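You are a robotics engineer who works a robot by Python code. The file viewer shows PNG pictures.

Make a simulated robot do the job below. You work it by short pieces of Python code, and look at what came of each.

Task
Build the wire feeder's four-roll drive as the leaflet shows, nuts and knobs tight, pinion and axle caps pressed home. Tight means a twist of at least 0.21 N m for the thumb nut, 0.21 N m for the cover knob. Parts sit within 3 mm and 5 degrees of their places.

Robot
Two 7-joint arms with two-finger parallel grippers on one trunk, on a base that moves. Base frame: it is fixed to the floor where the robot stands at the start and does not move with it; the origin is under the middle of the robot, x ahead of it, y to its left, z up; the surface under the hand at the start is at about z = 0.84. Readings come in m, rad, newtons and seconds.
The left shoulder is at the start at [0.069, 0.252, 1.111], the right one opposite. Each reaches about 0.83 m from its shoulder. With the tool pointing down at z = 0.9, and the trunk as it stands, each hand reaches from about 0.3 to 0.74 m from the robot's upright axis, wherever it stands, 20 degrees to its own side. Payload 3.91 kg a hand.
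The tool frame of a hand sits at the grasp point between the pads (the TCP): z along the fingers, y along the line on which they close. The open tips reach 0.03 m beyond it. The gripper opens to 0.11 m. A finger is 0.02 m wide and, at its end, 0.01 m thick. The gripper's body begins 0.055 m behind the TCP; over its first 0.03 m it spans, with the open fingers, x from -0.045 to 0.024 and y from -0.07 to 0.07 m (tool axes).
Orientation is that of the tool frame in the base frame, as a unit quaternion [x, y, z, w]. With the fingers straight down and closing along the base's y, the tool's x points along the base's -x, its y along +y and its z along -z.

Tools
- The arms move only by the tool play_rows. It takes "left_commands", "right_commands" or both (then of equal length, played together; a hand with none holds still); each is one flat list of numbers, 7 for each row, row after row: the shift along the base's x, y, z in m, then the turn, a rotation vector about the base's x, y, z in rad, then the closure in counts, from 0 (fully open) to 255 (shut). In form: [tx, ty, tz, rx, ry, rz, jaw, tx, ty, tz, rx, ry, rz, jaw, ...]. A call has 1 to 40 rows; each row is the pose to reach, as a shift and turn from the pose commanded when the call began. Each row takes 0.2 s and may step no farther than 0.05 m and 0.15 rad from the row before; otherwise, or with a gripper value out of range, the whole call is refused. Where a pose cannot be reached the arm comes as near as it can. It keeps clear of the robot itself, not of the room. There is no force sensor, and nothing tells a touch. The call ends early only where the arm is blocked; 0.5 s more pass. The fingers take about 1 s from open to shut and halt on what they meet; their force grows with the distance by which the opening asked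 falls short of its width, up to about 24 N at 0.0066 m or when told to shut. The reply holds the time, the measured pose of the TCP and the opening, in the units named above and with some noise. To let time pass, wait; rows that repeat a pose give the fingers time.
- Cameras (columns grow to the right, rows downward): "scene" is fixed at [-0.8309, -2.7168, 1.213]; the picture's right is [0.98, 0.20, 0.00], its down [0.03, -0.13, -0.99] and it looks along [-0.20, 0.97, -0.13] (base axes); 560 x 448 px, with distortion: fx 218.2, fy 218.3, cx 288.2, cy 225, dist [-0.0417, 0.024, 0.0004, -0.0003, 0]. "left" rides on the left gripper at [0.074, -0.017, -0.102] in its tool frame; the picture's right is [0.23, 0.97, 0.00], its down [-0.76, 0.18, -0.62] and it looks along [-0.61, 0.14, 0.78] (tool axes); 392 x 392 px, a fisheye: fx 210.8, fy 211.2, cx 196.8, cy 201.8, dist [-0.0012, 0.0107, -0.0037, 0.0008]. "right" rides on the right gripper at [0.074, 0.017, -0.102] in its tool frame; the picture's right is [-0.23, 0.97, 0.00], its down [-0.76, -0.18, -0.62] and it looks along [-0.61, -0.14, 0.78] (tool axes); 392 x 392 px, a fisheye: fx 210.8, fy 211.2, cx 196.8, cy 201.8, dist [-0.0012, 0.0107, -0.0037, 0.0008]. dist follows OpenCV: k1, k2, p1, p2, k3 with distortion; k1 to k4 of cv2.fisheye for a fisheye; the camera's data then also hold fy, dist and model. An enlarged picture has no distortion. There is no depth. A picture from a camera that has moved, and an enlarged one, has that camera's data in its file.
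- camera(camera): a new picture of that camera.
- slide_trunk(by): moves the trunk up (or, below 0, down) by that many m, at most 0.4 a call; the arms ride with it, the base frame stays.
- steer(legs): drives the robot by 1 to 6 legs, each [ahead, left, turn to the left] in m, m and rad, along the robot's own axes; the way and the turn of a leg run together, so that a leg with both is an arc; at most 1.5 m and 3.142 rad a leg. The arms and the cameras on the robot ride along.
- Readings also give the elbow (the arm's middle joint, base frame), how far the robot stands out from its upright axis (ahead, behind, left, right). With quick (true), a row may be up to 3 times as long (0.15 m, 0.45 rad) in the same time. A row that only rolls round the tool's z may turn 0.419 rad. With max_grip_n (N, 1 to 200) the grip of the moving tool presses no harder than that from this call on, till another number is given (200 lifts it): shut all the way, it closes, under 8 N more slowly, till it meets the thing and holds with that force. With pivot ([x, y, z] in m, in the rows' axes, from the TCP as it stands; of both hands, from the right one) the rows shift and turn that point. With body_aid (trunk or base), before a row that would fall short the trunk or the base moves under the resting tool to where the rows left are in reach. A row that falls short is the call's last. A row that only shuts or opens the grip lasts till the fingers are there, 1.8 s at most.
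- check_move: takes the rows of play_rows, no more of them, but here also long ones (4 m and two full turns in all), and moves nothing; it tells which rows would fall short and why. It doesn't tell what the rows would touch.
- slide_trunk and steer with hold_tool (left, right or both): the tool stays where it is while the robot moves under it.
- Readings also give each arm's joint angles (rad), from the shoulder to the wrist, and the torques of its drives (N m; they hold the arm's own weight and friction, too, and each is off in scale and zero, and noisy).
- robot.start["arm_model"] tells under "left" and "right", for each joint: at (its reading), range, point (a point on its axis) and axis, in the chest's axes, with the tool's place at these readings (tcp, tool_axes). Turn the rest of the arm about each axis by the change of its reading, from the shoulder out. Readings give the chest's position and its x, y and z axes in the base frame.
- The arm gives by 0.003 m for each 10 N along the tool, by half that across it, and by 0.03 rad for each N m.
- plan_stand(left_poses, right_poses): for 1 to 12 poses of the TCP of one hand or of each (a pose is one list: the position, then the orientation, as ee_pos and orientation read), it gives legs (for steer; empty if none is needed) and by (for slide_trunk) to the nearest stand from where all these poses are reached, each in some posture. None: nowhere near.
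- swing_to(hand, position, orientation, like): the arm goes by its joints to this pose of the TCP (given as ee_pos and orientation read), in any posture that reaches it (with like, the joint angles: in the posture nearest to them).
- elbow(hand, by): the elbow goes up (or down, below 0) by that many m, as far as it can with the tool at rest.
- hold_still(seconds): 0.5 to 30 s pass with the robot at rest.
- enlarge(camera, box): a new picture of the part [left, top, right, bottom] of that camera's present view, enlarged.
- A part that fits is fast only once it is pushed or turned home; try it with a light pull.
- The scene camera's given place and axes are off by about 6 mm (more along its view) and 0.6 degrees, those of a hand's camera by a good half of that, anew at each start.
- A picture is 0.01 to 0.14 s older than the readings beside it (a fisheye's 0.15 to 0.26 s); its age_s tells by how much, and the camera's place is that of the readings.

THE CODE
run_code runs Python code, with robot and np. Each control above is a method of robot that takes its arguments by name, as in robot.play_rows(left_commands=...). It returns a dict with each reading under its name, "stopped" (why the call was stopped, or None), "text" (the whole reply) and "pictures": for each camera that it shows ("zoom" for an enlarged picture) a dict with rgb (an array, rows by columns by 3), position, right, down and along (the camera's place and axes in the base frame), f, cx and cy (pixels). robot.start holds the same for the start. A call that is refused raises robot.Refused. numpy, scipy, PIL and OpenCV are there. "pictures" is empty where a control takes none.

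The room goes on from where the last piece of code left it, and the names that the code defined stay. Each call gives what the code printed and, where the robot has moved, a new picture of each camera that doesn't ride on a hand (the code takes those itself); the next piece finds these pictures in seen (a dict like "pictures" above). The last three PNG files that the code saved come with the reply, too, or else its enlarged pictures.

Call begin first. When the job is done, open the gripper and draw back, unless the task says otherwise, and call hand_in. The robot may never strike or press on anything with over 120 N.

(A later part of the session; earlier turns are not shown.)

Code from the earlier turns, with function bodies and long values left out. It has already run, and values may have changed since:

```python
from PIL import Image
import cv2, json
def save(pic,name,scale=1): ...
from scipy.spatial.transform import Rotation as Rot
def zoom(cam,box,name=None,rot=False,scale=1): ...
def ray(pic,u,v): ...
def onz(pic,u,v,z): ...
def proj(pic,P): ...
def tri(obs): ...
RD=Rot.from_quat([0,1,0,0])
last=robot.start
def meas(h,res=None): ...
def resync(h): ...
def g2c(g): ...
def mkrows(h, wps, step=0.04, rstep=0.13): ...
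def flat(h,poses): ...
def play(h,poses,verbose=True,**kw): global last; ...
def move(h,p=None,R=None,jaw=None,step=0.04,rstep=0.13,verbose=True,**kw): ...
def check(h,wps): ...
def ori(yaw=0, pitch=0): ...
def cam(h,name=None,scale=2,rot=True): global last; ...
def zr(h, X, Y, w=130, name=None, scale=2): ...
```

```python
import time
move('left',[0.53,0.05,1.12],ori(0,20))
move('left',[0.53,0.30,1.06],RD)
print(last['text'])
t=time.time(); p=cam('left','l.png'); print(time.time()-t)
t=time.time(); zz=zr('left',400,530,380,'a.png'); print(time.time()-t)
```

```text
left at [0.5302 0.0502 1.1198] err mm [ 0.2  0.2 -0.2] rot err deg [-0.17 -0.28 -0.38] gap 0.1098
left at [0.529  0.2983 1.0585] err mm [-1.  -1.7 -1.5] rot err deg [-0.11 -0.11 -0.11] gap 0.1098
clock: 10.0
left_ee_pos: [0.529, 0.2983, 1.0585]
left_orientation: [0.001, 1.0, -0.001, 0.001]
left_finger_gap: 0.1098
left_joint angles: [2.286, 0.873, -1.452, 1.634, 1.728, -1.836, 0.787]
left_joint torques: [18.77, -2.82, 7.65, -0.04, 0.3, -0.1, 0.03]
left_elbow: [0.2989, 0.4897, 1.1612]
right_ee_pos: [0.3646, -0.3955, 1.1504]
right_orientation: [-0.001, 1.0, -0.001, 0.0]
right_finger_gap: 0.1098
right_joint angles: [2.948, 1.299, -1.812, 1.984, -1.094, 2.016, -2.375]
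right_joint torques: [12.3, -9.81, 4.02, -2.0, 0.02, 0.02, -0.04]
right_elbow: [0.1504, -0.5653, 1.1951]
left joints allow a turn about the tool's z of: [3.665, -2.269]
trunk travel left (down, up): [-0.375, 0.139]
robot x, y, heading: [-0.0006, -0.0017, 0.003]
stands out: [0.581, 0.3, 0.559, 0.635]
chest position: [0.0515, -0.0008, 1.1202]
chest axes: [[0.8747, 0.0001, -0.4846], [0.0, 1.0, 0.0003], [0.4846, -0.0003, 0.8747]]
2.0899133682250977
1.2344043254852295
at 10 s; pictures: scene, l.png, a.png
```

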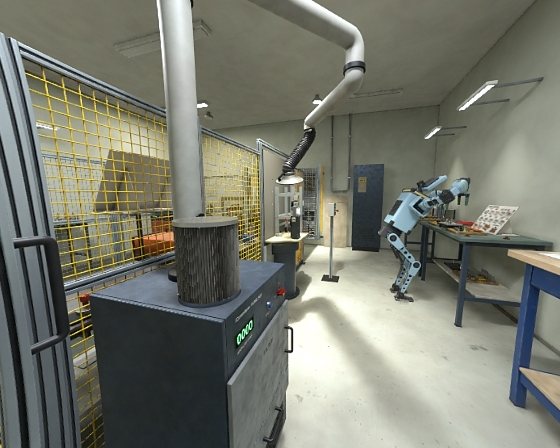

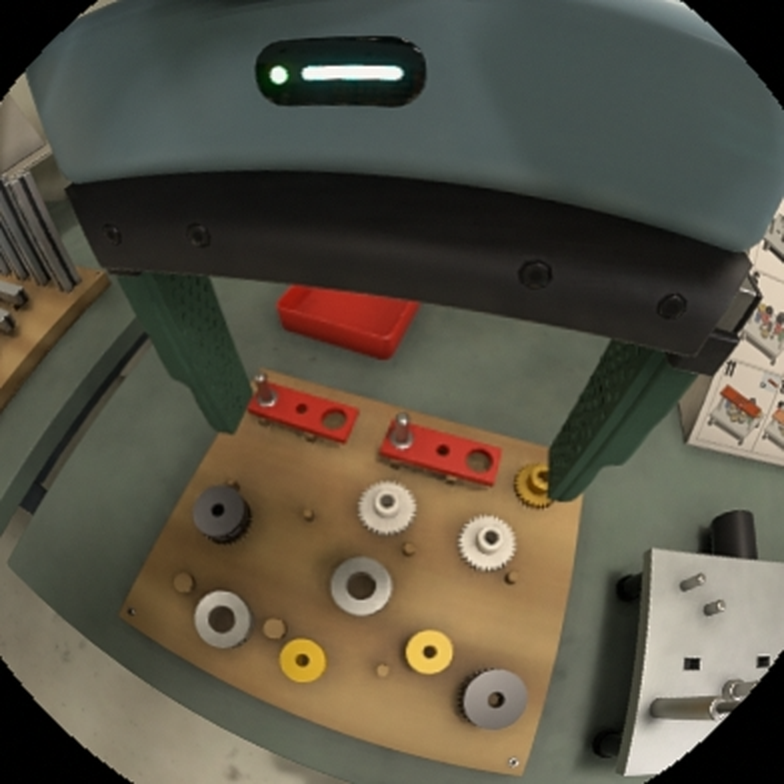

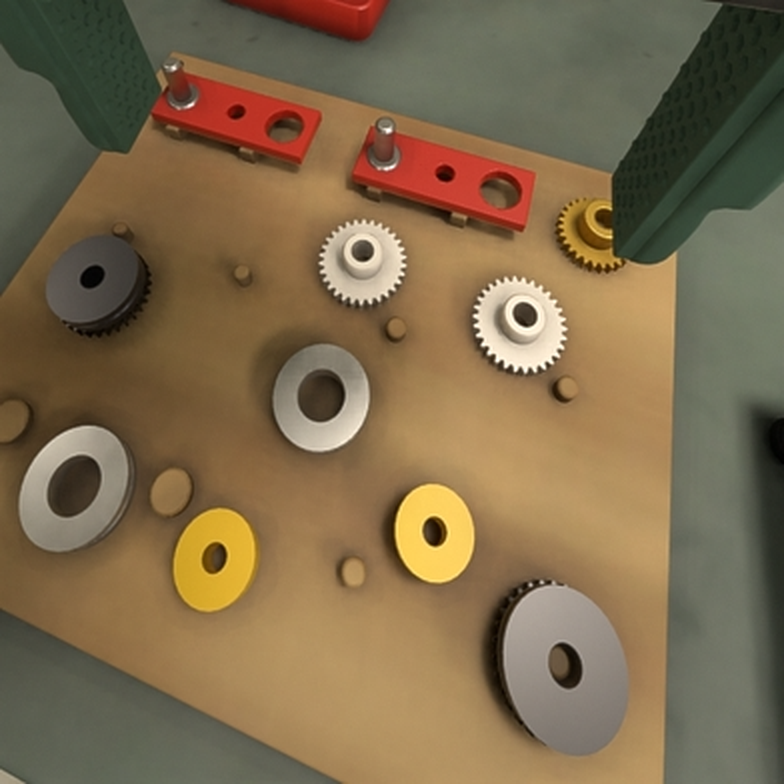

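```python
for i in range(4):
    res=robot.enlarge(camera='left',box=[100,100,165,165]); q=res['pictures']['zoom']
    print(q['position'],q['along'],q['right'],q['f'],q['cx'],q['cy'],q['age_s'],[k for k in res.keys()])
for i in range(5):
    t=time.time(); res=robot.hold_still(seconds=0.5); print(res['left_ee_pos'],res['left_orientation'],res['left_joint angles'],res['left_finger_gap'],time.time()-t)
    q=robot.enlarge(camera='left',box=[100,100,165,165])['pictures']['zoom']; print('   ',q['position'],q['along'],q['right'])
print(repr(q['position'][0]),repr(res['left_ee_pos'][0]))
```

```text
[0.4546 0.2832 1.1607] [ 0.6096  0.1381 -0.7806] [-0.2244  0.9745 -0.0029] 1005.0 544.8 570.2 0.178 ['stopped', 'text', '4.77 times; it has an f, cx and cy of its own', 'pictures']
[0.4546 0.2832 1.1607] [ 0.6096  0.1381 -0.7806] [-0.2244  0.9745 -0.0029] 1005.0 544.8 570.2 0.178 ['stopped', 'text', '4.77 times; it has an f, cx and cy of its own', 'pictures']
[0.4546 0.2832 1.1607] [ 0.6096  0.1381 -0.7806] [-0.2244  0.9745 -0.0029] 1005.0 544.8 570.2 0.178 ['stopped', 'text', '4.77 times; it has an f, cx and cy of its own', 'pictures']
[0.4546 0.2832 1.1607] [ 0.6096  0.1381 -0.7806] [-0.2244  0.9745 -0.0029] 1005.0 544.8 570.2 0.178 ['stopped', 'text', '4.77 times; it has an f, cx and cy of its own', 'pictures']
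[0.5291, 0.2984, 1.0585] [0.001, 1.0, -0.001, 0.002] [2.288, 0.873, -1.454, 1.634, 1.726, -1.836, 0.789] 0.1098 0.3629119396209717
    [0.4546 0.2831 1.1607] [ 0.6098  0.1391 -0.7802] [-0.2248  0.9744 -0.0021]
[0.5291, 0.2984, 1.0586] [0.001, 1.0, -0.001, 0.002] [2.288, 0.873, -1.454, 1.634, 1.726, -1.836, 0.789] 0.1098 0.39151549339294434
    [0.4546 0.2831 1.1607] [ 0.61    0.1389 -0.7801] [-0.2248  0.9744 -0.0023]
[0.5291, 0.2984, 1.0585] [0.001, 1.0, -0.001, 0.002] [2.288, 0.873, -1.454, 1.634, 1.726, -1.836, 0.789] 0.1098 0.3529069423675537
    [0.4546 0.2831 1.1607] [ 0.61    0.1389 -0.7801] [-0.2248  0.9744 -0.0023]
[0.5291, 0.2984, 1.0585] [0.001, 1.0, -0.001, 0.002] [2.288, 0.873, -1.454, 1.634, 1.726, -1.836, 0.789] 0.1098 0.3463780879974365
    [0.4546 0.2832 1.1607] [ 0.6099  0.1389 -0.7801] [-0.2248  0.9744 -0.0023]
[0.5291, 0.2984, 1.0585] [0.001, 1.0, -0.001, 0.002] [2.288, 0.873, -1.454, 1.634, 1.726, -1.836, 0.789] 0.1098 0.3015761375427246
    [0.4546 0.2832 1.1607] [ 0.6099  0.1389 -0.7801] [-0.2249  0.9744 -0.0023]
np.float64(0.4546) 0.5291
at 13 s; pictures: scene, 050_zoom.png, 052_zoom.png, 054_zoom.png
```

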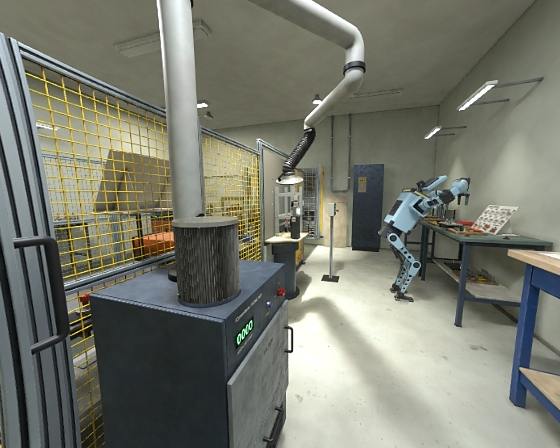

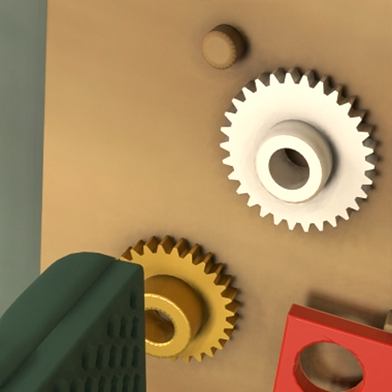

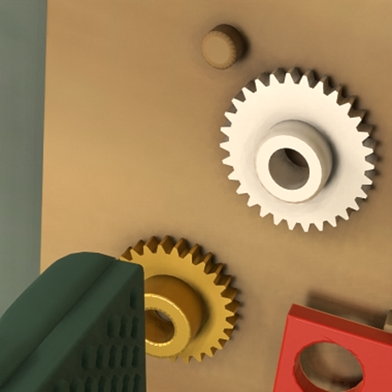

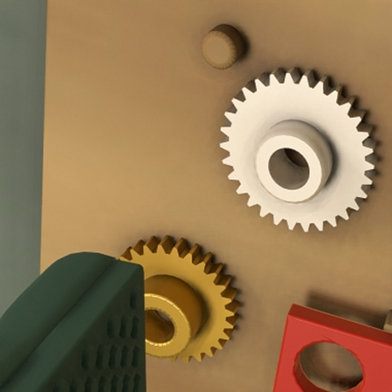

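```python
from scipy.optimize import least_squares
from scipy.ndimage import map_coordinates, gaussian_filter, gaussian_filter1d
import pickle
CAL={'left':np.zeros(6),'right':np.zeros(6)}
def axes(pic):
    M=np.stack([pic['right'],pic['down'],pic['along']],1).astype(float)
    U,_,Vt=np.linalg.svd(M); return U@Vt
def corr(pic,c=None):
    raw=pic.get('raw',pic)
    c=CAL[raw['hand']] if c is None else c
    M=axes(raw); M2=M@Rot.from_rotvec(c[3:6]).as_matrix()
    q=dict(raw); q['raw']=raw
    q['position']=np.array(raw['position'])+M@c[:3]; q['right'],q['down'],q['along']=M2.T
    return q
FISH={'f':210.8,'cx':196.8,'cy':201.8,'fy':211.2,'dist':np.array([-0.0012,0.0107,-0.0037,0.0008]),'model':'fisheye'}
MOUNT={'left':None,'right':None}
def grab(h,box):
    q=robot.enlarge(camera=h,box=[int(b) for b in box])['pictures']['zoom']; q=dict(q); q['hand']=h; q['rgb']=np.asarray(q['rgb'])
    return corr(q)
def campose(h):
    q=grab(h,[180,180,212,212]); q=dict(q); q.update(FISH); return q
def look(h,P,rad,cp=None,minw=50):
    cp=cp or campose(h); P=np.array(P,float)
    d=P-cp['position']; d/=np.linalg.norm(d); a=np.cross(d,[1,0.3,0.1]); a/=np.linalg.norm(a); b=np.cross(d,a)
    th=np.linspace(0,2*np.pi,16,endpoint=False)
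    uv=proj(cp,P+rad*(np.outer(np.cos(th),a)+np.outer(np.sin(th),b)))
    c=(uv.max(0)+uv.min(0))/2; w=min(390,max(minw,(uv.max(0)-uv.min(0)).max()))
    if c.min()<0 or c.max()>392: return None
    c=np.clip(c,w/2,392-w/2)
    return grab(h,[round(c[0]-w/2),round(c[1]-w/2),round(c[0]+w/2),round(c[1]+w/2)])
def rays(pic,uv):
    uv=np.atleast_2d(uv)
    d=np.outer((uv[:,0]-pic['cx'])/pic['f'],pic['right'])+np.outer((uv[:,1]-pic['cy'])/pic['f'],pic['down'])+pic['along']
    return d
def backz(pic,uv,z):
    d=rays(pic,uv); o=pic['position']; return o+d*((z-o[2])/d[:,2])[:,None]
def topview(pic,c,half,n=700,grid=0.01,label=True):
    # ortho picture of the plane z=c[2]; up=+x, left=+y
    s=(np.arange(n)+0.5)/n*2*half-half
    X,Y=np.meshgrid(c[0]-s,c[1]-s,indexing='ij')
    uv=proj(pic,np.stack([X.ravel(),Y.ravel(),np.full(X.size,c[2])],1))-PXO
    im=cv2.remap(np.ascontiguousarray(pic['rgb']).astype(np.uint8),uv[:,0].reshape(n,n).astype(np.float32),uv[:,1].reshape(n,n).astype(np.float32),cv2.INTER_CUBIC)
    if grid:
        for k in range(int(np.ceil((c[0]-half)/grid)),int((c[0]+half)/grid)+1):
            y=int((c[0]+half-k*grid)/(2*half)*n); cv2.line(im,(0,y),(12,y),(0,255,255),1); cv2.putText(im,'%d'%round(k*grid*1000),(14,y+4),0,0.4,(0,255,255),1)
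        for k in range(int(np.ceil((c[1]-half)/grid)),int(np.floor((c[1]+half)/grid))+1):
            x=int((c[1]+half-k*grid)/(2*half)*n); cv2.line(im,(x,0),(x,12),(0,255,255),1); cv2.putText(im,'%d'%round(k*grid*1000),(x-12,24),0,0.4,(0,255,255),1)
    return im
PXO=0.0
def show(ims,name,cols=None):
    ims=[np.asarray(i) for i in ims]; cols=cols or len(ims); H=max(i.shape[0] for i in ims); W=max(i.shape[1] for i in ims)
    rows=int(np.ceil(len(ims)/cols)); out=np.zeros((rows*H,cols*W,3),np.uint8)
    for k,i in enumerate(ims): out[(k//cols)*H:(k//cols)*H+i.shape[0],(k%cols)*W:(k%cols)*W+i.shape[1]]=i
    Image.fromarray(out).save(name)
def settle(t=0.5):
    global last
    last=robot.hold_still(seconds=t); return last
pA=dict(p); pA['hand']='left'
def XY(X,Y): return 392-X/2,392-Y/2
move('left',[0.60,0.36,1.06],RD); settle()
pB=cam('left','l.png')
```

```text
left at [0.5989 0.3592 1.0606] err mm [-1.1 -0.8  0.6] rot err deg [-0.23  0.   -0.11] gap 0.1098
at 14 s; pictures: scene, l.png
```

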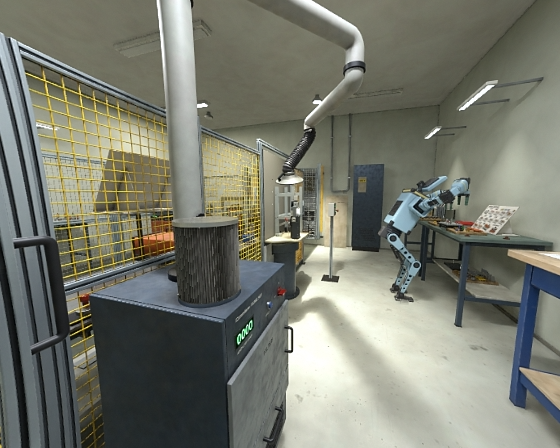

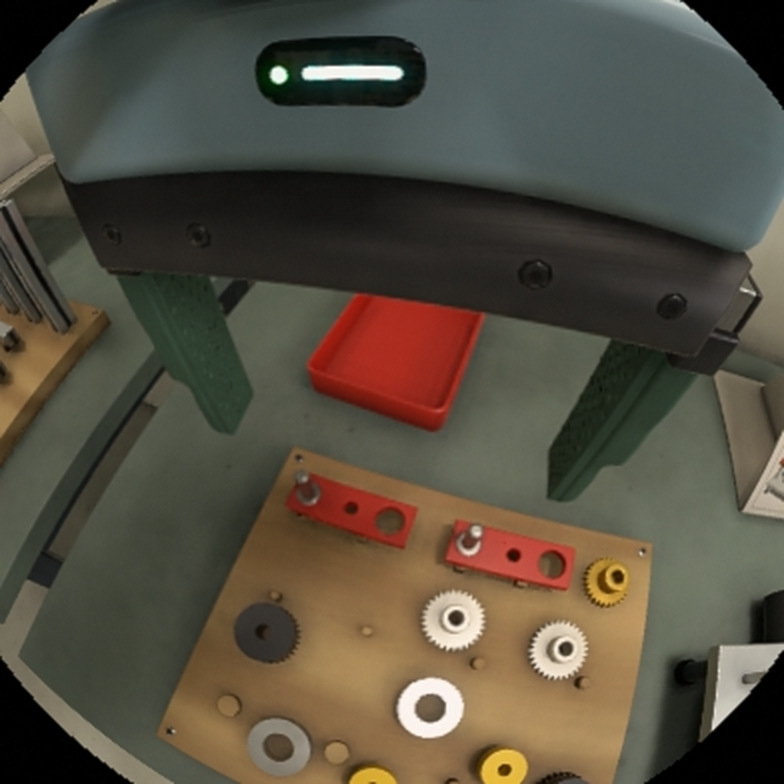

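```python
pts=dict(g1=((387,501),(456,618)),g2=((491,537),(566,648)),ring1=((361,586),(430,707)),ring2=((222,619),(279,746)),pr1=((217,510),(263,632)),y1=((429,652),(504,769)),
 a1h=((480,460),(552,564)),a1m=((443,450),(514,555)),a2h=((334,417),(389,520)),a2m=((302,408),(351,508)),a1ax=((403,417),(475,530)),scr=((131,611),(171,731)))
for k,(a,b) in pts.items():
    P,e=tri([(pA,*XY(*a)),(pB,*XY(*b))]); print(k,P,np.round(e,4))
for k,a,zz_ in [('y2',(302,660),0.868),('pr2',(495,699),0.875)]: print(k,onz(pA,*XY(*a),zz_))
print('pinion',onz(pB,*XY(617,577),0.875))
```

```text
g1 [0.5616 0.3101 0.8912] [0.0007 0.0007]
g2 [0.5507 0.2358 0.8894] [0.0005 0.0005]
ring1 [0.5023 0.3133 0.8799] [0.0003 0.0003]
ring2 [0.4523 0.3952 0.8816] [0.0003 0.0003]
pr1 [0.5223 0.4221 0.8946] [0.0001 0.0001]
y1 [0.4683 0.2617 0.8864] [0.0002 0.0002]
a1h [0.6069 0.2514 0.8908] [0.0011 0.0011]
a1m [0.6088 0.2793 0.8926] [0.0008 0.0008]
a2h [0.6162 0.3644 0.8961] [0.0011 0.0011]
a2m [0.6181 0.3909 0.8968] [0.0008 0.0008]
a1ax [0.6121 0.311  0.9202] [0.0013 0.0013]
scr [0.4289 0.4682 0.8739] [0.0004 0.0004]
y2 [0.4434 0.3388 0.868 ]
pr2 [0.444  0.2127 0.875 ]
pinion [0.606  0.1944 0.875 ]
at 14 s; pictures: none, as the robot has not moved
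```

```python
def edges(pic,c,r,win,n=72,sig=1.0,ang=None,pol=0,chan=None):
    img=np.asarray(pic['rgb']).astype(float)
    if chan is not None: img=(img@np.array(chan,float))[:,:,None]
    img=gaussian_filter(img,(sig,sig,0))
    th=np.linspace(0,2*np.pi,n,endpoint=False) if ang is None else np.radians(np.linspace(ang[0],ang[1],n))
    s=np.linspace(-win,win,61); out=[]
    for t in th:
        P=np.array(c)+np.outer(r+s,[np.cos(t),np.sin(t),0]); uv=proj(pic,P)-PXO
        if uv.min()<1 or uv[:,0].max()>img.shape[1]-2 or uv[:,1].max()>img.shape[0]-2: continue
        pr=np.stack([map_coordinates(img[:,:,k],[uv[:,1],uv[:,0]],order=1) for k in range(img.shape[2])],1)
        g=np.gradient(gaussian_filter1d(pr,1.0,axis=0),axis=0)/np.linalg.norm(uv[1]-uv[0])
        g=np.linalg.norm(g,axis=1) if pol==0 else pol*g.sum(1)
        i=int(np.argmax(g))
        if i<2 or i>58 or g[i]<3: continue
        d=0.5*(g[i-1]-g[i+1])/(g[i-1]-2*g[i]+g[i+1]-1e-9)
        out.append(list(uv[i]+d*(uv[i+1]-uv[i-1])/2+PXO)+[g[i]])
    return np.array(out).reshape(-1,3)
def fitxy(pic,c,r,wins=(0.003,0.0015,0.0008),fixr=False,**kw):
    c=np.array(c,float)
    for w in wins:
        e=edges(pic,c,r,w,**kw)
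        if len(e)<10: return None
        P=backz(pic,e[:,:2],c[2])
        f=lambda x:(np.hypot(P[:,0]-x[0],P[:,1]-x[1])-(r if fixr else x[2]))*1000
        sol=least_squares(f,[c[0],c[1],r],loss='cauchy',f_scale=w*1000/6,x_scale=1e-3)
        c[:2]=sol.x[:2]; r=r if fixr else sol.x[2]; res=f(sol.x)
    ok=np.abs(res)<0.25
    return dict(c=c,r=r,e=e[ok],n=int(ok.sum()),rms=float(np.sqrt(np.mean(res[ok]**2))) if ok.any() else 9,pic=pic)
def drawc(pic,circs,pts=None,scale=2):
    im=cv2.resize(np.ascontiguousarray(pic['rgb']).astype(np.uint8),None,fx=scale,fy=scale,interpolation=cv2.INTER_CUBIC)
    th=np.linspace(0,2*np.pi,48,endpoint=False)
    for c,r in circs:
        uv=(proj(pic,np.array(c)+r*np.stack([np.cos(th),np.sin(th),0*th],1))-PXO+0.5)*scale-0.5
        for u,v in uv: cv2.circle(im,(int(round(u)),int(round(v))),1,(0,255,0),-1)
    if pts is not None:
        for u,v in (np.atleast_2d(pts)[:,:2]-PXO+0.5)*scale-0.5: cv2.circle(im,(int(round(u)),int(round(v))),1,(255,0,255),-1)
    return np.ascontiguousarray(im[::-1,::-1])
move('left',[0.53,0.31,1.03],RD); settle()
F=dict(y1=[np.array([0.4683,0.2617,0.8864]),0.0155],y2=[np.array([0.4435,0.334,0.8864]),0.0155],ring1=[np.array([0.5023,0.3133,0.881]),0.02],ring2=[np.array([0.4523,0.3952,0.881]),0.02])
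cp=campose('left'); ims=[]
for k,(c,r) in F.items():
    q=look('left',c,0.03,cp); ims.append(topview(q,c,0.03,500))
show(ims,'a.png',2)
```

```text
left at [0.5283 0.3094 1.0299] err mm [-1.7 -0.6 -0.1] rot err deg [ 0.   -0.23  0.11] gap 0.1098
at 16 s; pictures: scene, a.png
```

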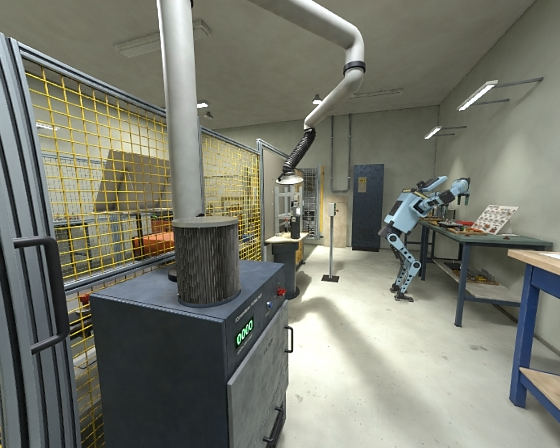

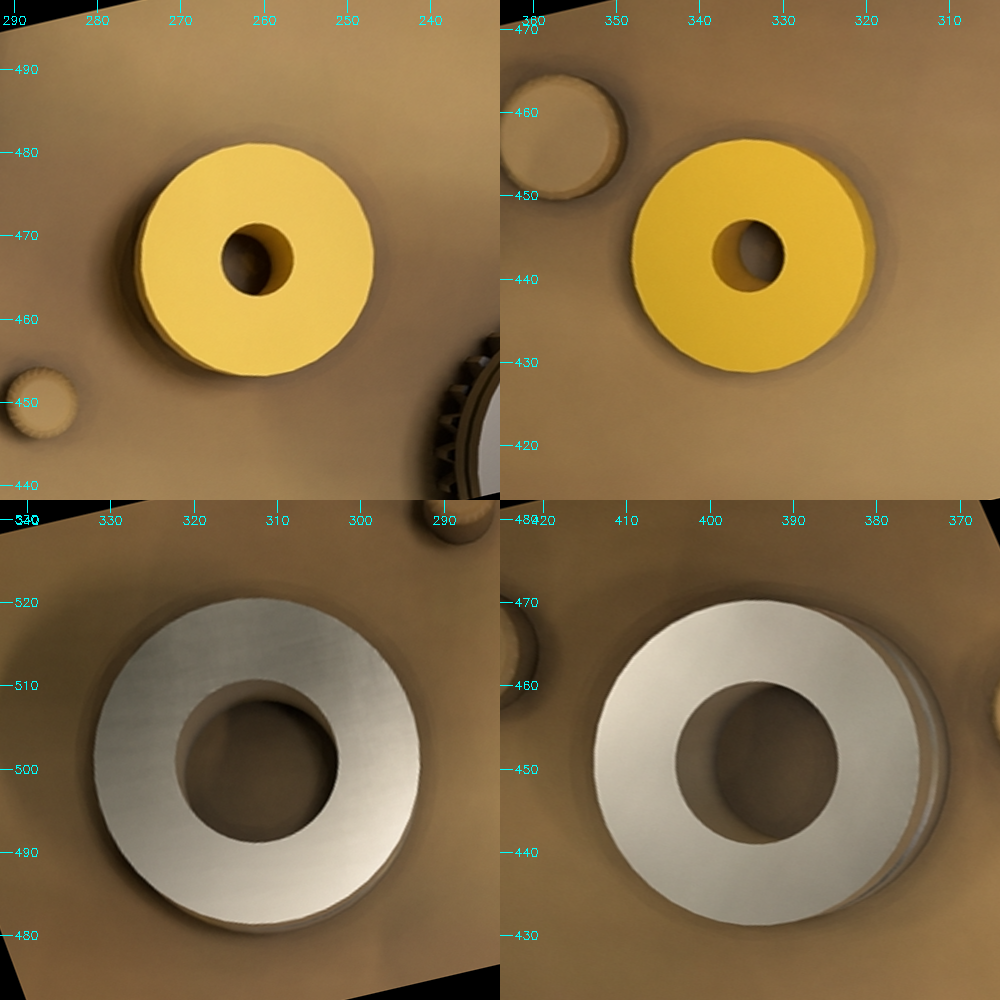

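```python
CO={'left':np.array([0.074,-0.017,-0.102]),'right':np.array([0.074,0.017,-0.102])}
def ori3(yaw,pitch=0,roll=0):
    return Rot.from_euler('x',roll,degrees=True)*Rot.from_euler('y',-pitch,degrees=True)*Rot.from_euler('z',yaw,degrees=True)*RD
def viewpose(h,T,R,dist,dt=(-0.12,0.0,1)):
    d=R.apply(np.array(dt)/np.linalg.norm(dt)); return np.array(T)-dist*d-R.apply(CO[h])
F=dict(y1=[np.array([0.4672,0.2608,0.8864]),0.00435],y2=[np.array([0.4428,0.334,0.8864]),0.00435],ring1=[np.array([0.501,0.3125,0.881]),0.0098],ring2=[np.array([0.4508,0.3945,0.881]),0.0098],
       g1=[np.array([0.5605,0.3095,0.8905]),0.0047],g2=[np.array([0.5497,0.235,0.8905]),0.0047],pr1=[np.array([0.5213,0.4213,0.8946]),0.0047])
T=[0.50,0.32,0.885]
views=[(0,0,0),(0,25,0),(0,-12,0),(0,0,22),(0,0,-22),(50,0,0),(100,0,0),(-50,0,0),(-100,0,0)]
for v in views:
    R=ori3(*v); P=viewpose('left',T,R,0.25); print(v,P,check('left',[(P,R,0)])[:200])
```

```text
(0, 0, 0) [0.5442 0.337  1.0312] every row is in reach
(0, 25, 0) [0.4783 0.337  1.0362] every row is in reach
(0, -12, 0) [0.5736 0.337  1.0188] every row is in reach
(0, 0, 22) [0.5442 0.281  1.0269] every row is in reach
(0, 0, -22) [0.5442 0.3905 1.0142] every row is in reach
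(50, 0, 0) [0.5154 0.3648 1.0312] every row is in reach
(100, 0, 0) [0.4756 0.3606 1.0312] every row is in reach
(-50, 0, 0) [0.5414 0.2971 1.0312] every row is in reach
(-100, 0, 0) [0.5091 0.2735 1.0312] every row is in reach
at 16 s; pictures: scene
```

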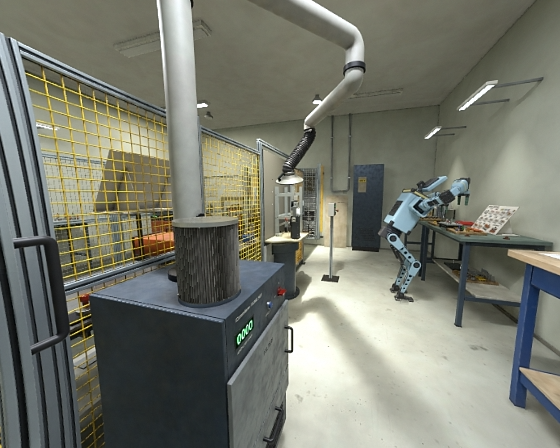

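```python
LV=[]
views=[(0,0,0),(0,25,0),(0,-12,0),(0,0,22),(0,0,-22),(50,0,0),(100,0,0),(0,0,0),(-50,0,0),(-100,0,0)]
t=time.time()
for v in views:
    R=ori3(*v); P=viewpose('left',T,R,0.25); move('left',P,R); 
    if 'out of reach' in last['text']: print(last['text']); resync('left')
    settle(1.0)
    cp=campose('left'); d={}
    for k,(c,r) in F.items():
        q=look('left',c,0.022,cp)
        if q is not None: d[k]=q
    LV.append(d)
print(time.time()-t)
ims=[]
for d in LV:
    for k in F: ims.append(topview(d[k],F[k][0],0.016,160,grid=0) if k in d else np.zeros((160,160,3),np.uint8))
show(ims,'a.png',7)
```

```text
left at [0.5442 0.3363 1.0313] err mm [-0.  -0.7  0.1] rot err deg [-0.11 -0.11  0.  ] gap 0.1098
left at [0.4772 0.3365 1.0365] err mm [-1.1 -0.5  0.3] rot err deg [ 0.11 -0.07  0.02] gap 0.1098
left at [0.5732 0.3356 1.0188] err mm [-0.4 -1.4 -0. ] rot err deg [ 0.1  -0.07 -0.13] gap 0.1098
left at [0.5433 0.28   1.0274] err mm [-0.9 -1.   0.5] rot err deg [-0.21 -0.25  0.07] gap 0.1098
left at [0.5453 0.3918 1.0138] err mm [ 1.1  1.3 -0.4] rot err deg [-0.15 -0.02 -0.11] gap 0.1098
left at [0.5144 0.3634 1.0316] err mm [-1.  -1.4  0.4] rot err deg [ 0.1  -0.21  0.31] gap 0.1098
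left at [0.4753 0.3601 1.0314] err mm [-0.3 -0.5  0.2] rot err deg [ 0.09 -0.07  0.14] gap 0.1098
left at [0.5436 0.3371 1.0312] err mm [-0.6  0.1 -0. ] rot err deg [0.11 0.11 0.11] gap 0.1098
left at [0.5413 0.2968 1.0321] err mm [-0.1 -0.3  0.9] rot err deg [ 0.05  0.1  -0.05] gap 0.1098
left at [0.5088 0.2727 1.0293] err mm [-0.3 -0.8 -1.9] rot err deg [0.1  0.24 0.02] gap 0.1098
104.77624320983887
at 42 s; pictures: scene, a.png
```

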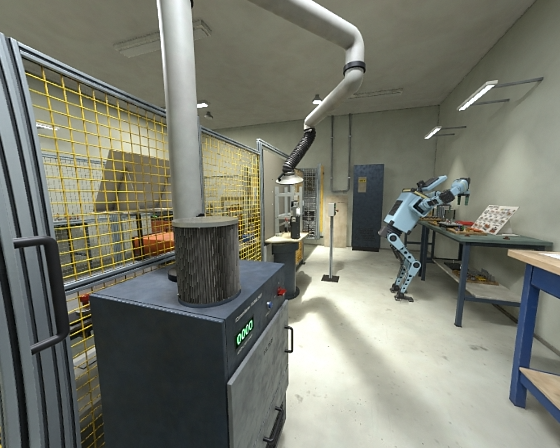

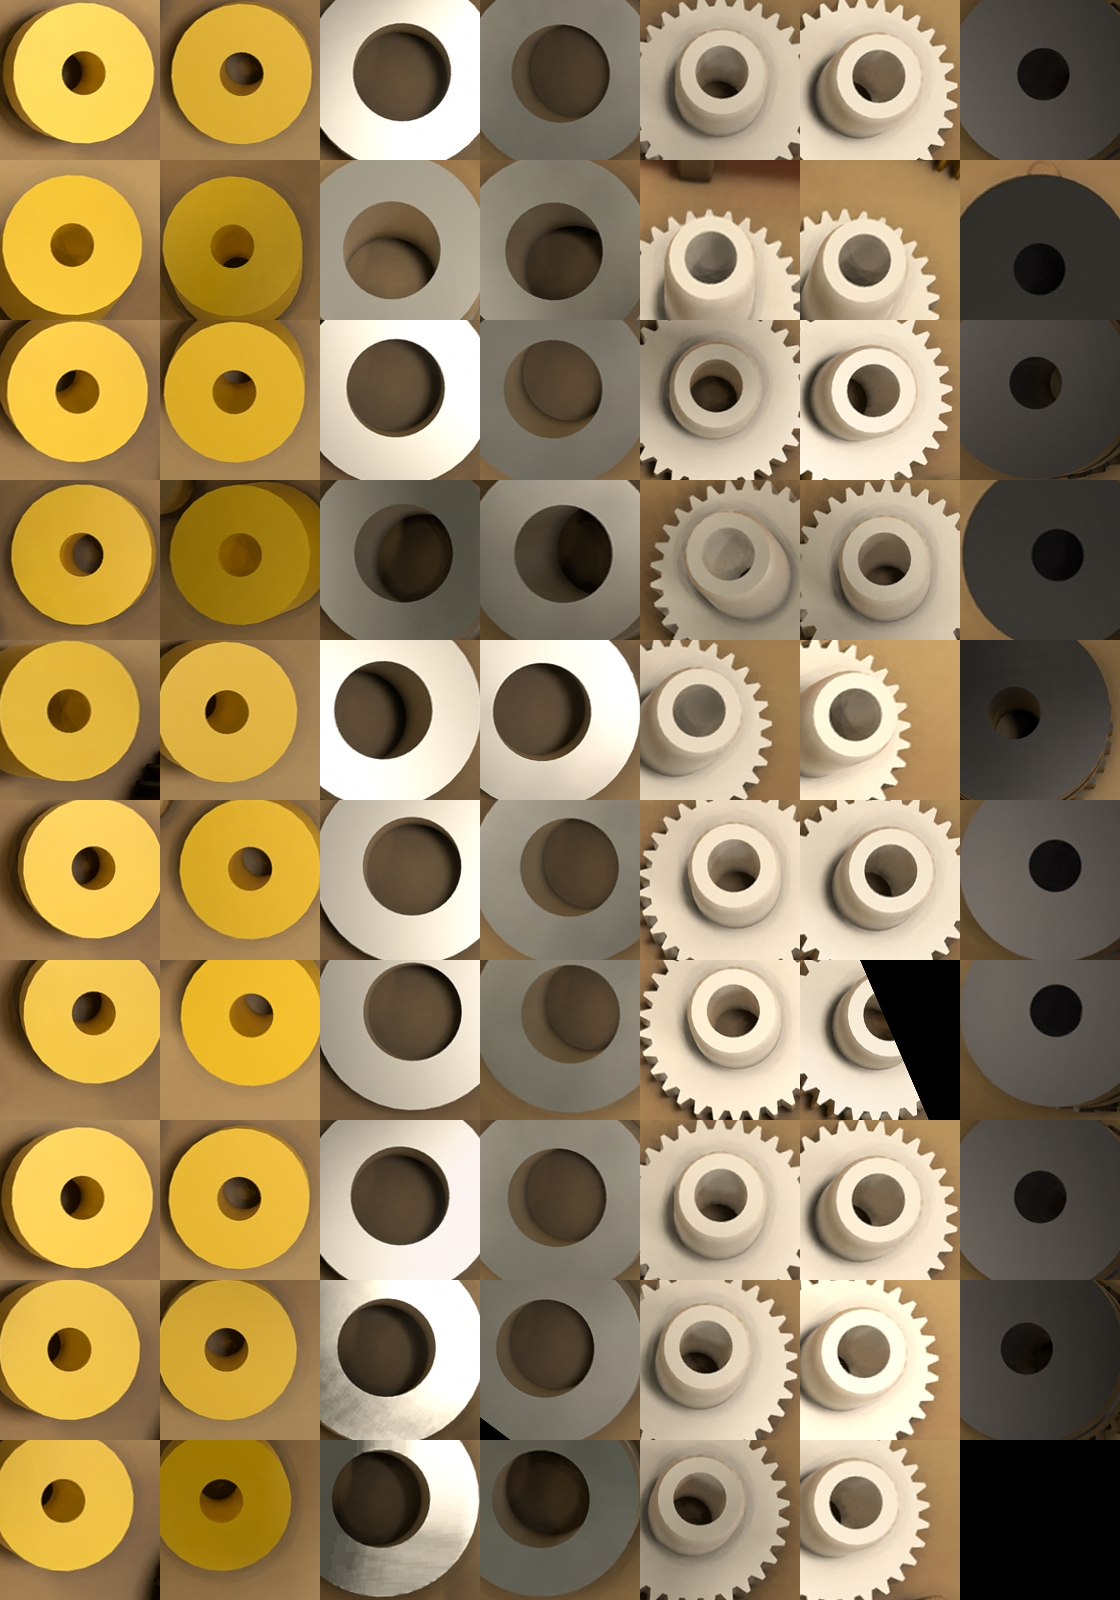

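```python
def hough(pic,c,r,search=0.007,pol=0,res=0.00015,sat=4.,ang=None):
    half=r+search+0.001; n=int(2*half/res)
    im=topview(pic,c,half,n,grid=0).astype(np.float32)
    valid=cv2.erode((im.sum(2)>0).astype(np.uint8),np.ones((7,7),np.uint8)).astype(np.float32)
    im=cv2.GaussianBlur(im,(0,0),1.2)
    gy=np.gradient(im,axis=0)*valid[:,:,None]; gx=np.gradient(im,axis=1)*valid[:,:,None]
    m=int(search/res); px=2*half/n; acc=np.zeros((2*m+1,2*m+1)); c0=(n-1)/2
    ths=np.linspace(0,2*np.pi,64,endpoint=False) if ang is None else np.radians(np.linspace(ang[0],ang[1],48))
    for t in ths:
        dy,dx=-np.cos(t),-np.sin(t)
        y0=int(round(c0+dy*r/px))-m; x0=int(round(c0+dx*r/px))-m
        a=gy[y0:y0+2*m+1,x0:x0+2*m+1]; b=gx[y0:y0+2*m+1,x0:x0+2*m+1]
        g=a*dy+b*dx; tg=np.linalg.norm(a*dx-b*dy,axis=2)
        g=np.linalg.norm(g,axis=2) if pol==0 else np.maximum(pol*g.sum(2)/1.7,0)
        g=np.maximum(g-tg,0); acc+=g/(g+sat)
    i,j=np.unravel_index(np.argmax(acc),acc.shape)
    return np.array([c[0]-(i-m)*px,c[1]-(j-m)*px,c[2]]),acc.max()/len(ths)
def findc(pic,c,r,search=0.007,pol=0,ang=None,fixr=False):
    c1,sc=hough(pic,c,r,search,pol,ang=ang)
    f=fitxy(pic,c1,r,wins=(0.0008,0.0005),pol=pol,ang=ang,fixr=fixr)
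    if f: f['score']=sc
    return f
F['g1'][1]=F['g2'][1]=F['pr1'][1]=0.0052
OBS=[]
for i,d in enumerate(LV):
    s=''
    for k,q in d.items():
        f=findc(q,F[k][0],F[k][1],0.008,pol=1)
        if f and f['n']>45: OBS.append((i,k,q,f['e'][:,:2]))
        s+=' %s:%s'%(k,None if f is None else '%d/%.2f/%.2f'%(f['n'],f['r']*1000,f['rms']))
    print(i,s)
def bundle(OBS,F,h,fitcal=True,perview=False):
    keys=sorted({o[1] for o in OBS}); x0=np.concatenate([CAL[h]]+[np.r_[F[k][0],F[k][1]] for k in keys])
    def fun(x):
        out=[]; cal=x[:6] if fitcal else CAL[h]
        for i,k,q,e in OBS:
            y=x[6+4*keys.index(k):][:4]; P=backz(corr(q,cal) if q['hand']==h else corr(q),e,y[2])
            out.append((np.hypot(P[:,0]-y[0],P[:,1]-y[1])-y[3])*1000)
        return np.concatenate(out)
    sol=least_squares(fun,x0,loss='soft_l1',f_scale=0.15,x_scale=1e-3)
    return sol.x[:6],{k:[sol.x[6+4*j:][:3],sol.x[6+4*j+3]] for j,k in enumerate(keys)},np.sqrt(np.mean(fun(sol.x)**2))
cal,F2,rms=bundle(OBS,F,'left'); print(cal,rms)
for k in F2: print(k,F2[k])
def resid(OBS,F2,cal):
    rows={}
    for i,k,q,e in OBS:
        P=backz(corr(q,cal),e,F2[k][0][2]); s=least_squares(lambda x:np.hypot(P[:,0]-x[0],P[:,1]-x[1])-F2[k][1],F2[k][0][:2])
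        rows.setdefault(i,[]).append('%s %5.2f %5.2f'%(k,*((s.x-F2[k][0][:2])*1000)))
    for i in rows: print(i,' | '.join(rows[i]))
resid(OBS,F2,cal)
```

```text
0  y1:72/4.35/0.04 y2:72/4.36/0.03 ring1:72/9.80/0.03 ring2:72/9.81/0.04 g1:72/5.30/0.03 g2:72/5.29/0.04 pr1:72/5.22/0.03
1  y1:72/4.34/0.05 y2:72/4.35/0.03 ring1:72/9.77/0.03 ring2:72/9.75/0.05 g1:72/5.24/0.04 g2:72/5.25/0.06 pr1:72/5.15/0.04
2  y1:72/4.36/0.04 y2:72/4.37/0.03 ring1:72/9.81/0.03 ring2:72/9.83/0.04 g1:72/5.29/0.03 g2:72/5.29/0.03 pr1:72/5.24/0.03
3  y1:72/4.37/0.03 y2:72/4.35/0.04 ring1:70/9.84/0.03 ring2:72/9.78/0.07 g1:72/5.28/0.05 g2:72/5.29/0.02 pr1:72/5.19/0.05
4  y1:72/4.36/0.05 y2:72/4.36/0.03 ring1:72/9.81/0.03 ring2:72/9.81/0.04 g1:72/5.28/0.04 g2:72/5.27/0.06 pr1:62/5.22/0.05
5  y1:72/4.37/0.03 y2:72/4.38/0.02 ring1:72/9.84/0.02 ring2:72/9.84/0.03 g1:72/5.28/0.04 g2:72/5.27/0.05 pr1:72/5.23/0.03
6  y1:72/4.36/0.03 y2:72/4.39/0.02 ring1:72/9.82/0.03 ring2:72/9.86/0.03 g1:72/5.28/0.04 g2:30/5.26/0.02 pr1:72/5.23/0.03
7  y1:72/4.38/0.04 y2:72/4.38/0.03 ring1:72/9.85/0.03 ring2:72/9.85/0.05 g1:72/5.30/0.03 g2:72/5.31/0.04 pr1:72/5.24/0.04
8  y1:72/4.38/0.04 y2:72/4.37/0.03 ring1:72/9.82/0.02 ring2:72/9.80/0.03 g1:72/5.30/0.03 g2:72/5.28/0.03 pr1:72/5.21/0.05
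9  y1:72/4.37/0.03 y2:72/4.35/0.03 ring1:72/9.80/0.04 ring2:71/9.75/0.07 g1:72/5.28/0.03 g2:72/5.28/0.03
[ 0.0058  0.1096 -0.1649  0.0027  0.002  -0.0073] 0.48855214706224825
g1 [array([0.6206, 0.3028, 0.8831]), np.float64(0.009785717506628133)]
g2 [array([0.5998, 0.1665, 0.8842]), np.float64(0.00976862668500113)]
pr1 [array([0.5477, 0.5115, 0.8832]), np.float64(0.009817296518332507)]
ring1 [array([0.5101, 0.3078, 0.8695]), np.float64(0.017998987140323563)]
ring2 [array([0.4166, 0.4581, 0.8689]), np.float64(0.018001999633890403)]
y1 [array([0.4485, 0.2129, 0.8834]), np.float64(0.0079463760106374)]
y2 [array([0.4029, 0.3465, 0.883 ]), np.float64(0.00795151365057596)]
0 y1  0.53 -0.75 | y2  0.50 -0.86 | ring1  0.44 -0.77 | ring2  0.46 -0.98 | g1  0.43 -0.61 | g2  0.48 -0.78 | pr1  0.29 -0.98
1 y1 -0.07  0.74 | y2 -0.31  0.80 | ring1 -0.19  0.79 | ring2 -0.50  0.51 | g1 -0.12  1.03 | g2  0.07  0.61 | pr1 -0.81  0.34
2 y1  0.08  0.21 | y2  0.18  0.28 | ring1  0.08  0.18 | ring2  0.08  0.38 | g1  0.08  0.17 | g2  0.11 -0.00 | pr1  0.19  0.49
3 y1  0.10  1.06 | y2  0.27  0.84 | ring1  0.41  1.31 | ring2  0.46  1.01 | g1  0.52  1.29 | g2  0.28  0.66 | pr1  0.56  1.73
4 y1  0.52  0.15 | y2  0.55  0.17 | ring1  0.56  0.30 | ring2  0.45  0.27 | g1  0.55  0.45 | g2  0.45  0.49 | pr1  0.65  0.20
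5 y1 -0.32 -0.31 | y2 -0.18 -0.03 | ring1 -0.13 -0.12 | ring2 -0.01  0.05 | g1 -0.02 -0.31 | g2 -0.28 -0.68 | pr1  0.14  0.07
6 y1  0.48 -0.68 | y2  0.10 -0.86 | ring1  0.18 -0.50 | ring2 -0.12 -0.59 | g1  0.09 -0.23 | pr1 -0.24 -0.06
7 y1 -0.22 -0.30 | y2 -0.17 -0.23 | ring1 -0.07 -0.22 | ring2  0.00 -0.12 | g1 -0.17 -0.36 | g2 -0.21 -0.51 | pr1 -0.05 -0.38
8 y1 -0.36 -0.26 | y2 -0.14 -0.11 | ring1 -0.25 -0.15 | ring2 -0.11 -0.21 | g1 -0.29 -0.11 | g2 -0.36 -0.33 | pr1 -0.43 -0.60
9 y1 -0.13  0.21 | y2 -0.07  0.03 | ring1 -0.24  0.12 | ring2 -0.23 -0.08 | g1 -0.64  0.24 | g2 -0.58  0.58
at 42 s; pictures: none, as the robot has not moved
```

```python
def collect(h,F,store,rad=0.022):
    settle(1.0); cp=campose(h); d={}
    for k,(c,r) in F.items():
        q=look(h,c,rad,cp)
        if q is not None: d[k]=q
    store.append(d); return d
n0=len(LV)
for P,v in [([0.48,0.27,1.00],(0,0,0)),([0.48,0.39,1.00],(0,0,0)),([0.59,0.37,1.0],(0,0,0)),([0.59,0.27,1.0],(0,0,0)),([0.53,0.33,1.14],(0,0,0)),([0.52,0.33,0.98],(0,0,0))]:
    move('left',P,ori3(*v)); collect('left',F,LV)
for i,d in list(enumerate(LV))[n0:]:
    s=''
    for k,q in d.items():
        f=findc(q,F[k][0],F[k][1],0.008,pol=1)
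        if f and f['n']>55: OBS.append((i,k,q,f['e'][:,:2]))
        s+=' %s:%s'%(k,None if f is None else '%d/%.2f/%.2f'%(f['n'],f['r']*1000,f['rms']))
    print(i,s)
def bundle(OBS,F,h,fitcal=True,sp=0.0003,sr=0.001):
    # per-view pose errors with priors
    keys=sorted({o[1] for o in OBS}); vs=sorted({o[0] for o in OBS})
    x0=np.concatenate([CAL[h]]+[np.r_[F[k][0],F[k][1]] for k in keys]+[np.zeros(6*len(vs))]); o0=6+4*len(keys)
    pre=[]
    for i,k,q,e in OBS:
        raw=q['raw']; e=e[::3]
        pre.append((vs.index(i),keys.index(k),axes(raw),np.array(raw['position']),np.c_[(e[:,0]-raw['cx'])/raw['f'],(e[:,1]-raw['cy'])/raw['f'],np.ones(len(e))],raw['hand']))
    def fun(x):
        out=[]; cal=x[:6] if fitcal else CAL[h]
        cv=[(cal[:3]+x[o0+6*i:][:3],Rot.from_rotvec(cal[3:]+x[o0+6*i+3:][:3]).as_matrix()) for i in range(len(vs))]
        for i,k,M,o,d,hh in pre:
            y=x[6+4*k:][:4]; o2=o+M@cv[i][0]; D=d@(M@cv[i][1]).T; P=o2+D*((y[2]-o2[2])/D[:,2])[:,None]
            out.append((np.hypot(P[:,0]-y[0],P[:,1]-y[1])-y[3])/0.0001)
        v=x[o0:].reshape(-1,6); out+= [(v[:,:3]/sp).ravel(),(v[:,3:]/sr).ravel(),x[:3]/0.004,x[3:6]/0.008]
        return np.concatenate(out)
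    sol=least_squares(fun,x0,x_scale=1e-3)
    C=np.linalg.inv(sol.jac.T@sol.jac)
    print('cal sd',np.sqrt(np.diag(C))[:6]*1000,'rms',np.sqrt(np.mean(sol.fun[:-6-6*len(vs)]**2))*0.1)
    print('view errs',np.round(sol.x[o0:].reshape(-1,6)*1000,2))
    return sol.x[:6],{k:[sol.x[6+4*j:][:3],sol.x[6+4*j+3]] for j,k in enumerate(keys)}
cal,F2=bundle(OBS,F,'left'); print(cal*1000)
for k in F2: print(k,F2[k])
resid(OBS,F2,cal)
```

```text
left at [0.4793 0.2694 0.999 ] err mm [-0.7 -0.6 -1. ] rot err deg [0.11 0.   0.46] gap 0.1098
left at [0.4803 0.388  0.9995] err mm [ 0.3 -2.  -0.5] rot err deg [ 0. -0.  0.] gap 0.1098
left at [0.5898 0.3695 0.9994] err mm [-0.2 -0.5 -0.6] rot err deg [0.11 0.11 0.  ] gap 0.1098
left at [0.5906 0.268  0.9988] err mm [ 0.6 -2.  -1.2] rot err deg [0.23 0.   0.  ] gap 0.1098
left at [0.5282 0.3281 1.1392] err mm [-1.8 -1.9 -0.8] rot err deg [ 0.   -0.11  0.  ] gap 0.1098
left at [0.5203 0.3298 0.98  ] err mm [ 0.3 -0.2  0. ] rot err deg [0.11 0.   0.  ] gap 0.1098
10  y1:72/4.39/0.03 y2:72/4.38/0.06 ring1:69/9.86/0.05 ring2:72/9.83/0.05 g1:72/5.30/0.04 g2:72/5.29/0.04 pr1:72/5.20/0.06
11  y1:72/4.36/0.05 y2:72/4.37/0.02 ring1:72/9.79/0.03 ring2:72/9.82/0.03 g1:72/5.26/0.04 g2:72/5.25/0.06 pr1:72/5.20/0.03
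12  y1:72/4.36/0.04 ring1:72/9.77/0.03 ring2:72/9.78/0.04 g1:72/5.27/0.03 g2:72/5.27/0.05 pr1:72/5.20/0.04
13  y1:72/4.36/0.03 y2:72/4.35/0.06 ring1:72/9.81/0.03 ring2:56/9.75/0.12 g1:72/5.27/0.04 g2:72/5.27/0.02 pr1:72/5.17/0.06
14  y1:72/4.35/0.05 y2:72/4.35/0.06 ring1:72/9.84/0.03 ring2:72/9.85/0.06 g1:72/5.30/0.04 g2:72/5.30/0.05 pr1:72/5.24/0.07
15  y1:72/4.37/0.03 y2:72/4.37/0.02 ring1:71/9.81/0.03 ring2:72/9.81/0.03 g1:72/5.28/0.03 g2:19/4.81/0.07 pr1:72/5.19/0.03
cal sd [0.1569 0.3588 0.47   0.5171 0.817  0.9371] rms 0.04763387972362041
view errs [[ 1.   -0.   -0.06  0.4   0.73  0.83]
 [-0.63 -0.28  0.26 -0.34 -1.75  0.94]
 [ 0.05  0.07 -0.05  0.74  0.14 -1.06]
 [-0.27 -0.07 -0.16  0.69 -0.83  0.14]
 [-0.   -0.7  -0.06  1.21 -0.18 -1.07]
 [ 0.43 -0.06  0.51 -1.04  1.71 -0.67]
 [ 0.24  0.26  0.29 -0.2  -0.19  2.04]
 [ 0.48 -0.14  0.77 -1.03  1.2  -0.44]
 [ 0.05 -0.1  -0.14  1.42  1.47  0.27]
 [ 0.39  0.15 -0.84 -0.44  1.08  0.39]
 [ 0.61 -0.04  0.15 -0.44 -0.43 -0.21]
 [ 0.46  0.72 -0.36 -0.58 -0.75 -0.61]
 [-0.17  0.1  -0.18  0.23 -0.57 -0.39]
 [-1.45  0.6  -0.21  0.77  0.07  0.45]
 [-0.76 -0.22  0.83 -0.77 -1.14 -0.19]
 [-0.45 -0.29 -0.71 -0.52 -0.6  -0.37]]
[-0.4619  0.5109  6.1751  4.4802 -2.5782  2.5658]
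g1 [array([0.5658, 0.31  , 0.8831]), np.float64(0.005338280844454104)]
g2 [array([0.5537, 0.2354, 0.8832]), np.float64(0.005337440467967821)]
pr1 [array([0.527 , 0.4244, 0.8836]), np.float64(0.005348406286095144)]
ring1 [array([0.5054, 0.3133, 0.8758]), np.float64(0.009841513276995732)]
ring2 [array([0.4551, 0.3961, 0.8756]), np.float64(0.00984693868736019)]
y1 [array([0.4711, 0.2617, 0.8832]), np.float64(0.0043455340358474984)]
y2 [array([0.4469, 0.3351, 0.8831]), np.float64(0.0043451343652039605)]
0 y1  0.45 -1.20 | y2  0.40 -1.22 | ring1  0.40 -1.23 | ring2  0.41 -1.25 | g1  0.44 -1.20 | g2  0.47 -1.21 | pr1  0.39 -1.23
1 y1 -0.13  0.72 | y2 -0.28  0.76 | ring1 -0.21  0.81 | ring2 -0.41  0.85 | g1 -0.13  0.97 | g2  0.03  0.85 | pr1 -0.41  0.99
2 y1  0.09  0.18 | y2  0.19  0.17 | ring1  0.09  0.06 | ring2  0.21  0.10 | g1  0.06  0.01 | g2  0.03  0.06 | pr1  0.24  0.07
3 y1  0.24  0.51 | y2  0.17  0.44 | ring1  0.27  0.58 | ring2  0.18  0.55 | g1  0.26  0.50 | g2  0.30  0.49 | pr1  0.23  0.72
4 y1  0.78  0.42 | y2  0.81  0.43 | ring1  0.85  0.42 | ring2  0.81  0.49 | g1  0.95  0.37 | g2  0.87  0.28 | pr1  0.97  0.53
5 y1  0.29 -0.84 | y2  0.34 -0.61 | ring1  0.41 -0.76 | ring2  0.48 -0.61 | g1  0.51 -0.90 | g2  0.41 -1.04 | pr1  0.59 -0.68
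6 y1  0.73 -0.25 | y2  0.54 -0.29 | ring1  0.62 -0.19 | ring2  0.50 -0.27 | g1  0.65 -0.06 | pr1  0.44 -0.06
7 y1 -0.51 -0.94 | y2 -0.56 -0.72 | ring1 -0.36 -0.82 | ring2 -0.42 -0.51 | g1 -0.26 -0.95 | g2 -0.30 -1.10 | pr1 -0.24 -0.59
8 y1  0.11 -0.63 | y2  0.21 -0.56 | ring1  0.19 -0.63 | ring2  0.26 -0.58 | g1  0.23 -0.67 | g2  0.14 -0.73 | pr1  0.17 -0.72
9 y1 -0.55 -0.05 | y2 -0.47 -0.28 | ring1 -0.64 -0.25 | ring2 -0.52 -0.46 | g1 -0.87 -0.26 | g2 -0.88  0.03
10 y1  0.01 -0.53 | y2 -0.02 -0.50 | ring1 -0.01 -0.52 | ring2 -0.01 -0.38 | g1  0.03 -0.47 | g2 -0.03 -0.53 | pr1  0.01 -0.40
11 y1 -0.67  0.11 | y2 -0.51 -0.23 | ring1 -0.81 -0.17 | ring2 -0.54 -0.43 | g1 -1.06 -0.09 | g2 -1.04  0.26 | pr1 -0.83 -0.57
12 y1  0.06  0.44 | ring1  0.02  0.39 | ring2  0.06  0.29 | g1 -0.06  0.38 | g2 -0.01  0.51 | pr1  0.00  0.29
13 y1 -0.37  1.27 | y2 -0.29  1.05 | ring1 -0.43  1.18 | ring2 -0.36  0.85 | g1 -0.59  1.22 | g2 -0.59  1.34 | pr1 -0.53  0.88
14 y1 -0.87  0.79 | y2 -0.91  0.99 | ring1 -0.74  1.02 | ring2 -0.93  1.16 | g1 -0.61  1.03 | g2 -0.64  0.86 | pr1 -0.77  1.18
15 y1  0.38  0.79 | y2  0.43  0.64 | ring1  0.30  0.70 | ring2  0.44  0.61 | g1  0.15  0.74 | pr1  0.25  0.46
at 58 s; pictures: scene, 234_zoom.png, 235_zoom.png, 236_zoom.png
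```

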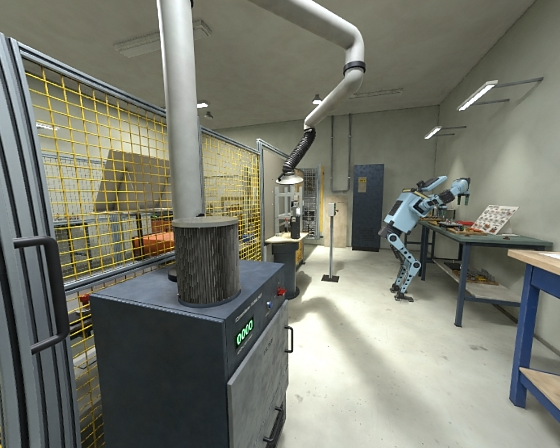

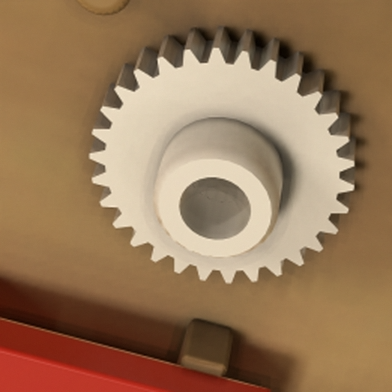

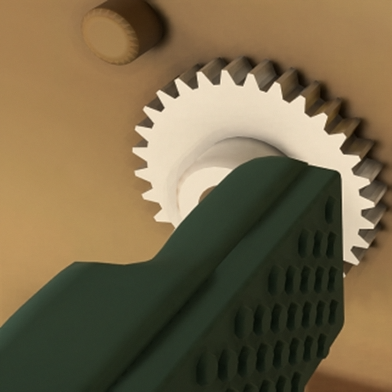

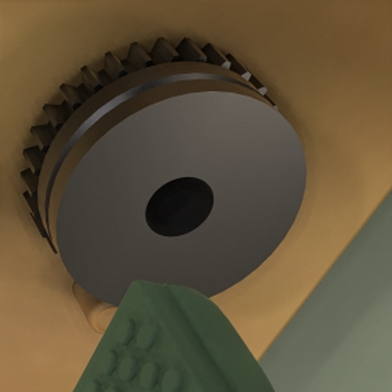

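```python
CAL['left']=cal.copy(); FL=F2
move('left',[0.53,0.30,1.08],RD)
move('left',[0.54,0.03,1.08],RD); settle(1.0)
p=cam('left','l.png'); cp=campose('left')
PC=np.array([0.485,0.01,0.878])
qs=[look('left',PC+[dx,dy,0],0.075,cp) for dx in (0.045,-0.045) for dy in (0.07,-0.07)]
def mosaic(qs,c,half,n=1000,grid=0.02):
    out=None
    for q in qs:
        im=topview(q,c,half,n,grid=0); m=cv2.erode((im.sum(2)>0).astype(np.uint8),np.ones((3,3),np.uint8))>0
        if out is None: out=im*m[:,:,None]; done=m
        else: out[m&~done]=im[m&~done]; done|=m
    out=np.ascontiguousarray(out)
    for k in range(int(np.ceil((c[0]-half)/grid)),int((c[0]+half)/grid)+1):
        y=int((c[0]+half-k*grid)/(2*half)*n); cv2.line(out,(0,y),(12,y),(0,255,255),1); cv2.putText(out,'%d'%round(k*grid*1000),(14,y+4),0,0.4,(0,255,255),1)
    for k in range(int(np.ceil((c[1]-half)/grid)),int(np.floor((c[1]+half)/grid))+1):
        x=int((c[1]+half-k*grid)/(2*half)*n); cv2.line(out,(x,0),(x,12),(0,255,255),1); cv2.putText(out,'%d'%round(k*grid*1000),(x-12,24),0,0.4,(0,255,255),1)
    return out
show([mosaic(qs,PC,0.15,1000)],'a.png'); PV=[qs]; print(cp['position'])
```

```text
left at [0.5292 0.2995 1.0792] err mm [-0.8 -0.5 -0.8] rot err deg [0.11 0.   0.  ] gap 0.1098
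left at [0.5392 0.0295 1.0803] err mm [-0.8 -0.5  0.3] rot err deg [0.23 0.   0.  ] gap 0.1098
[0.469  0.0145 1.1766]
at 61 s; pictures: scene, l.png, a.png
```

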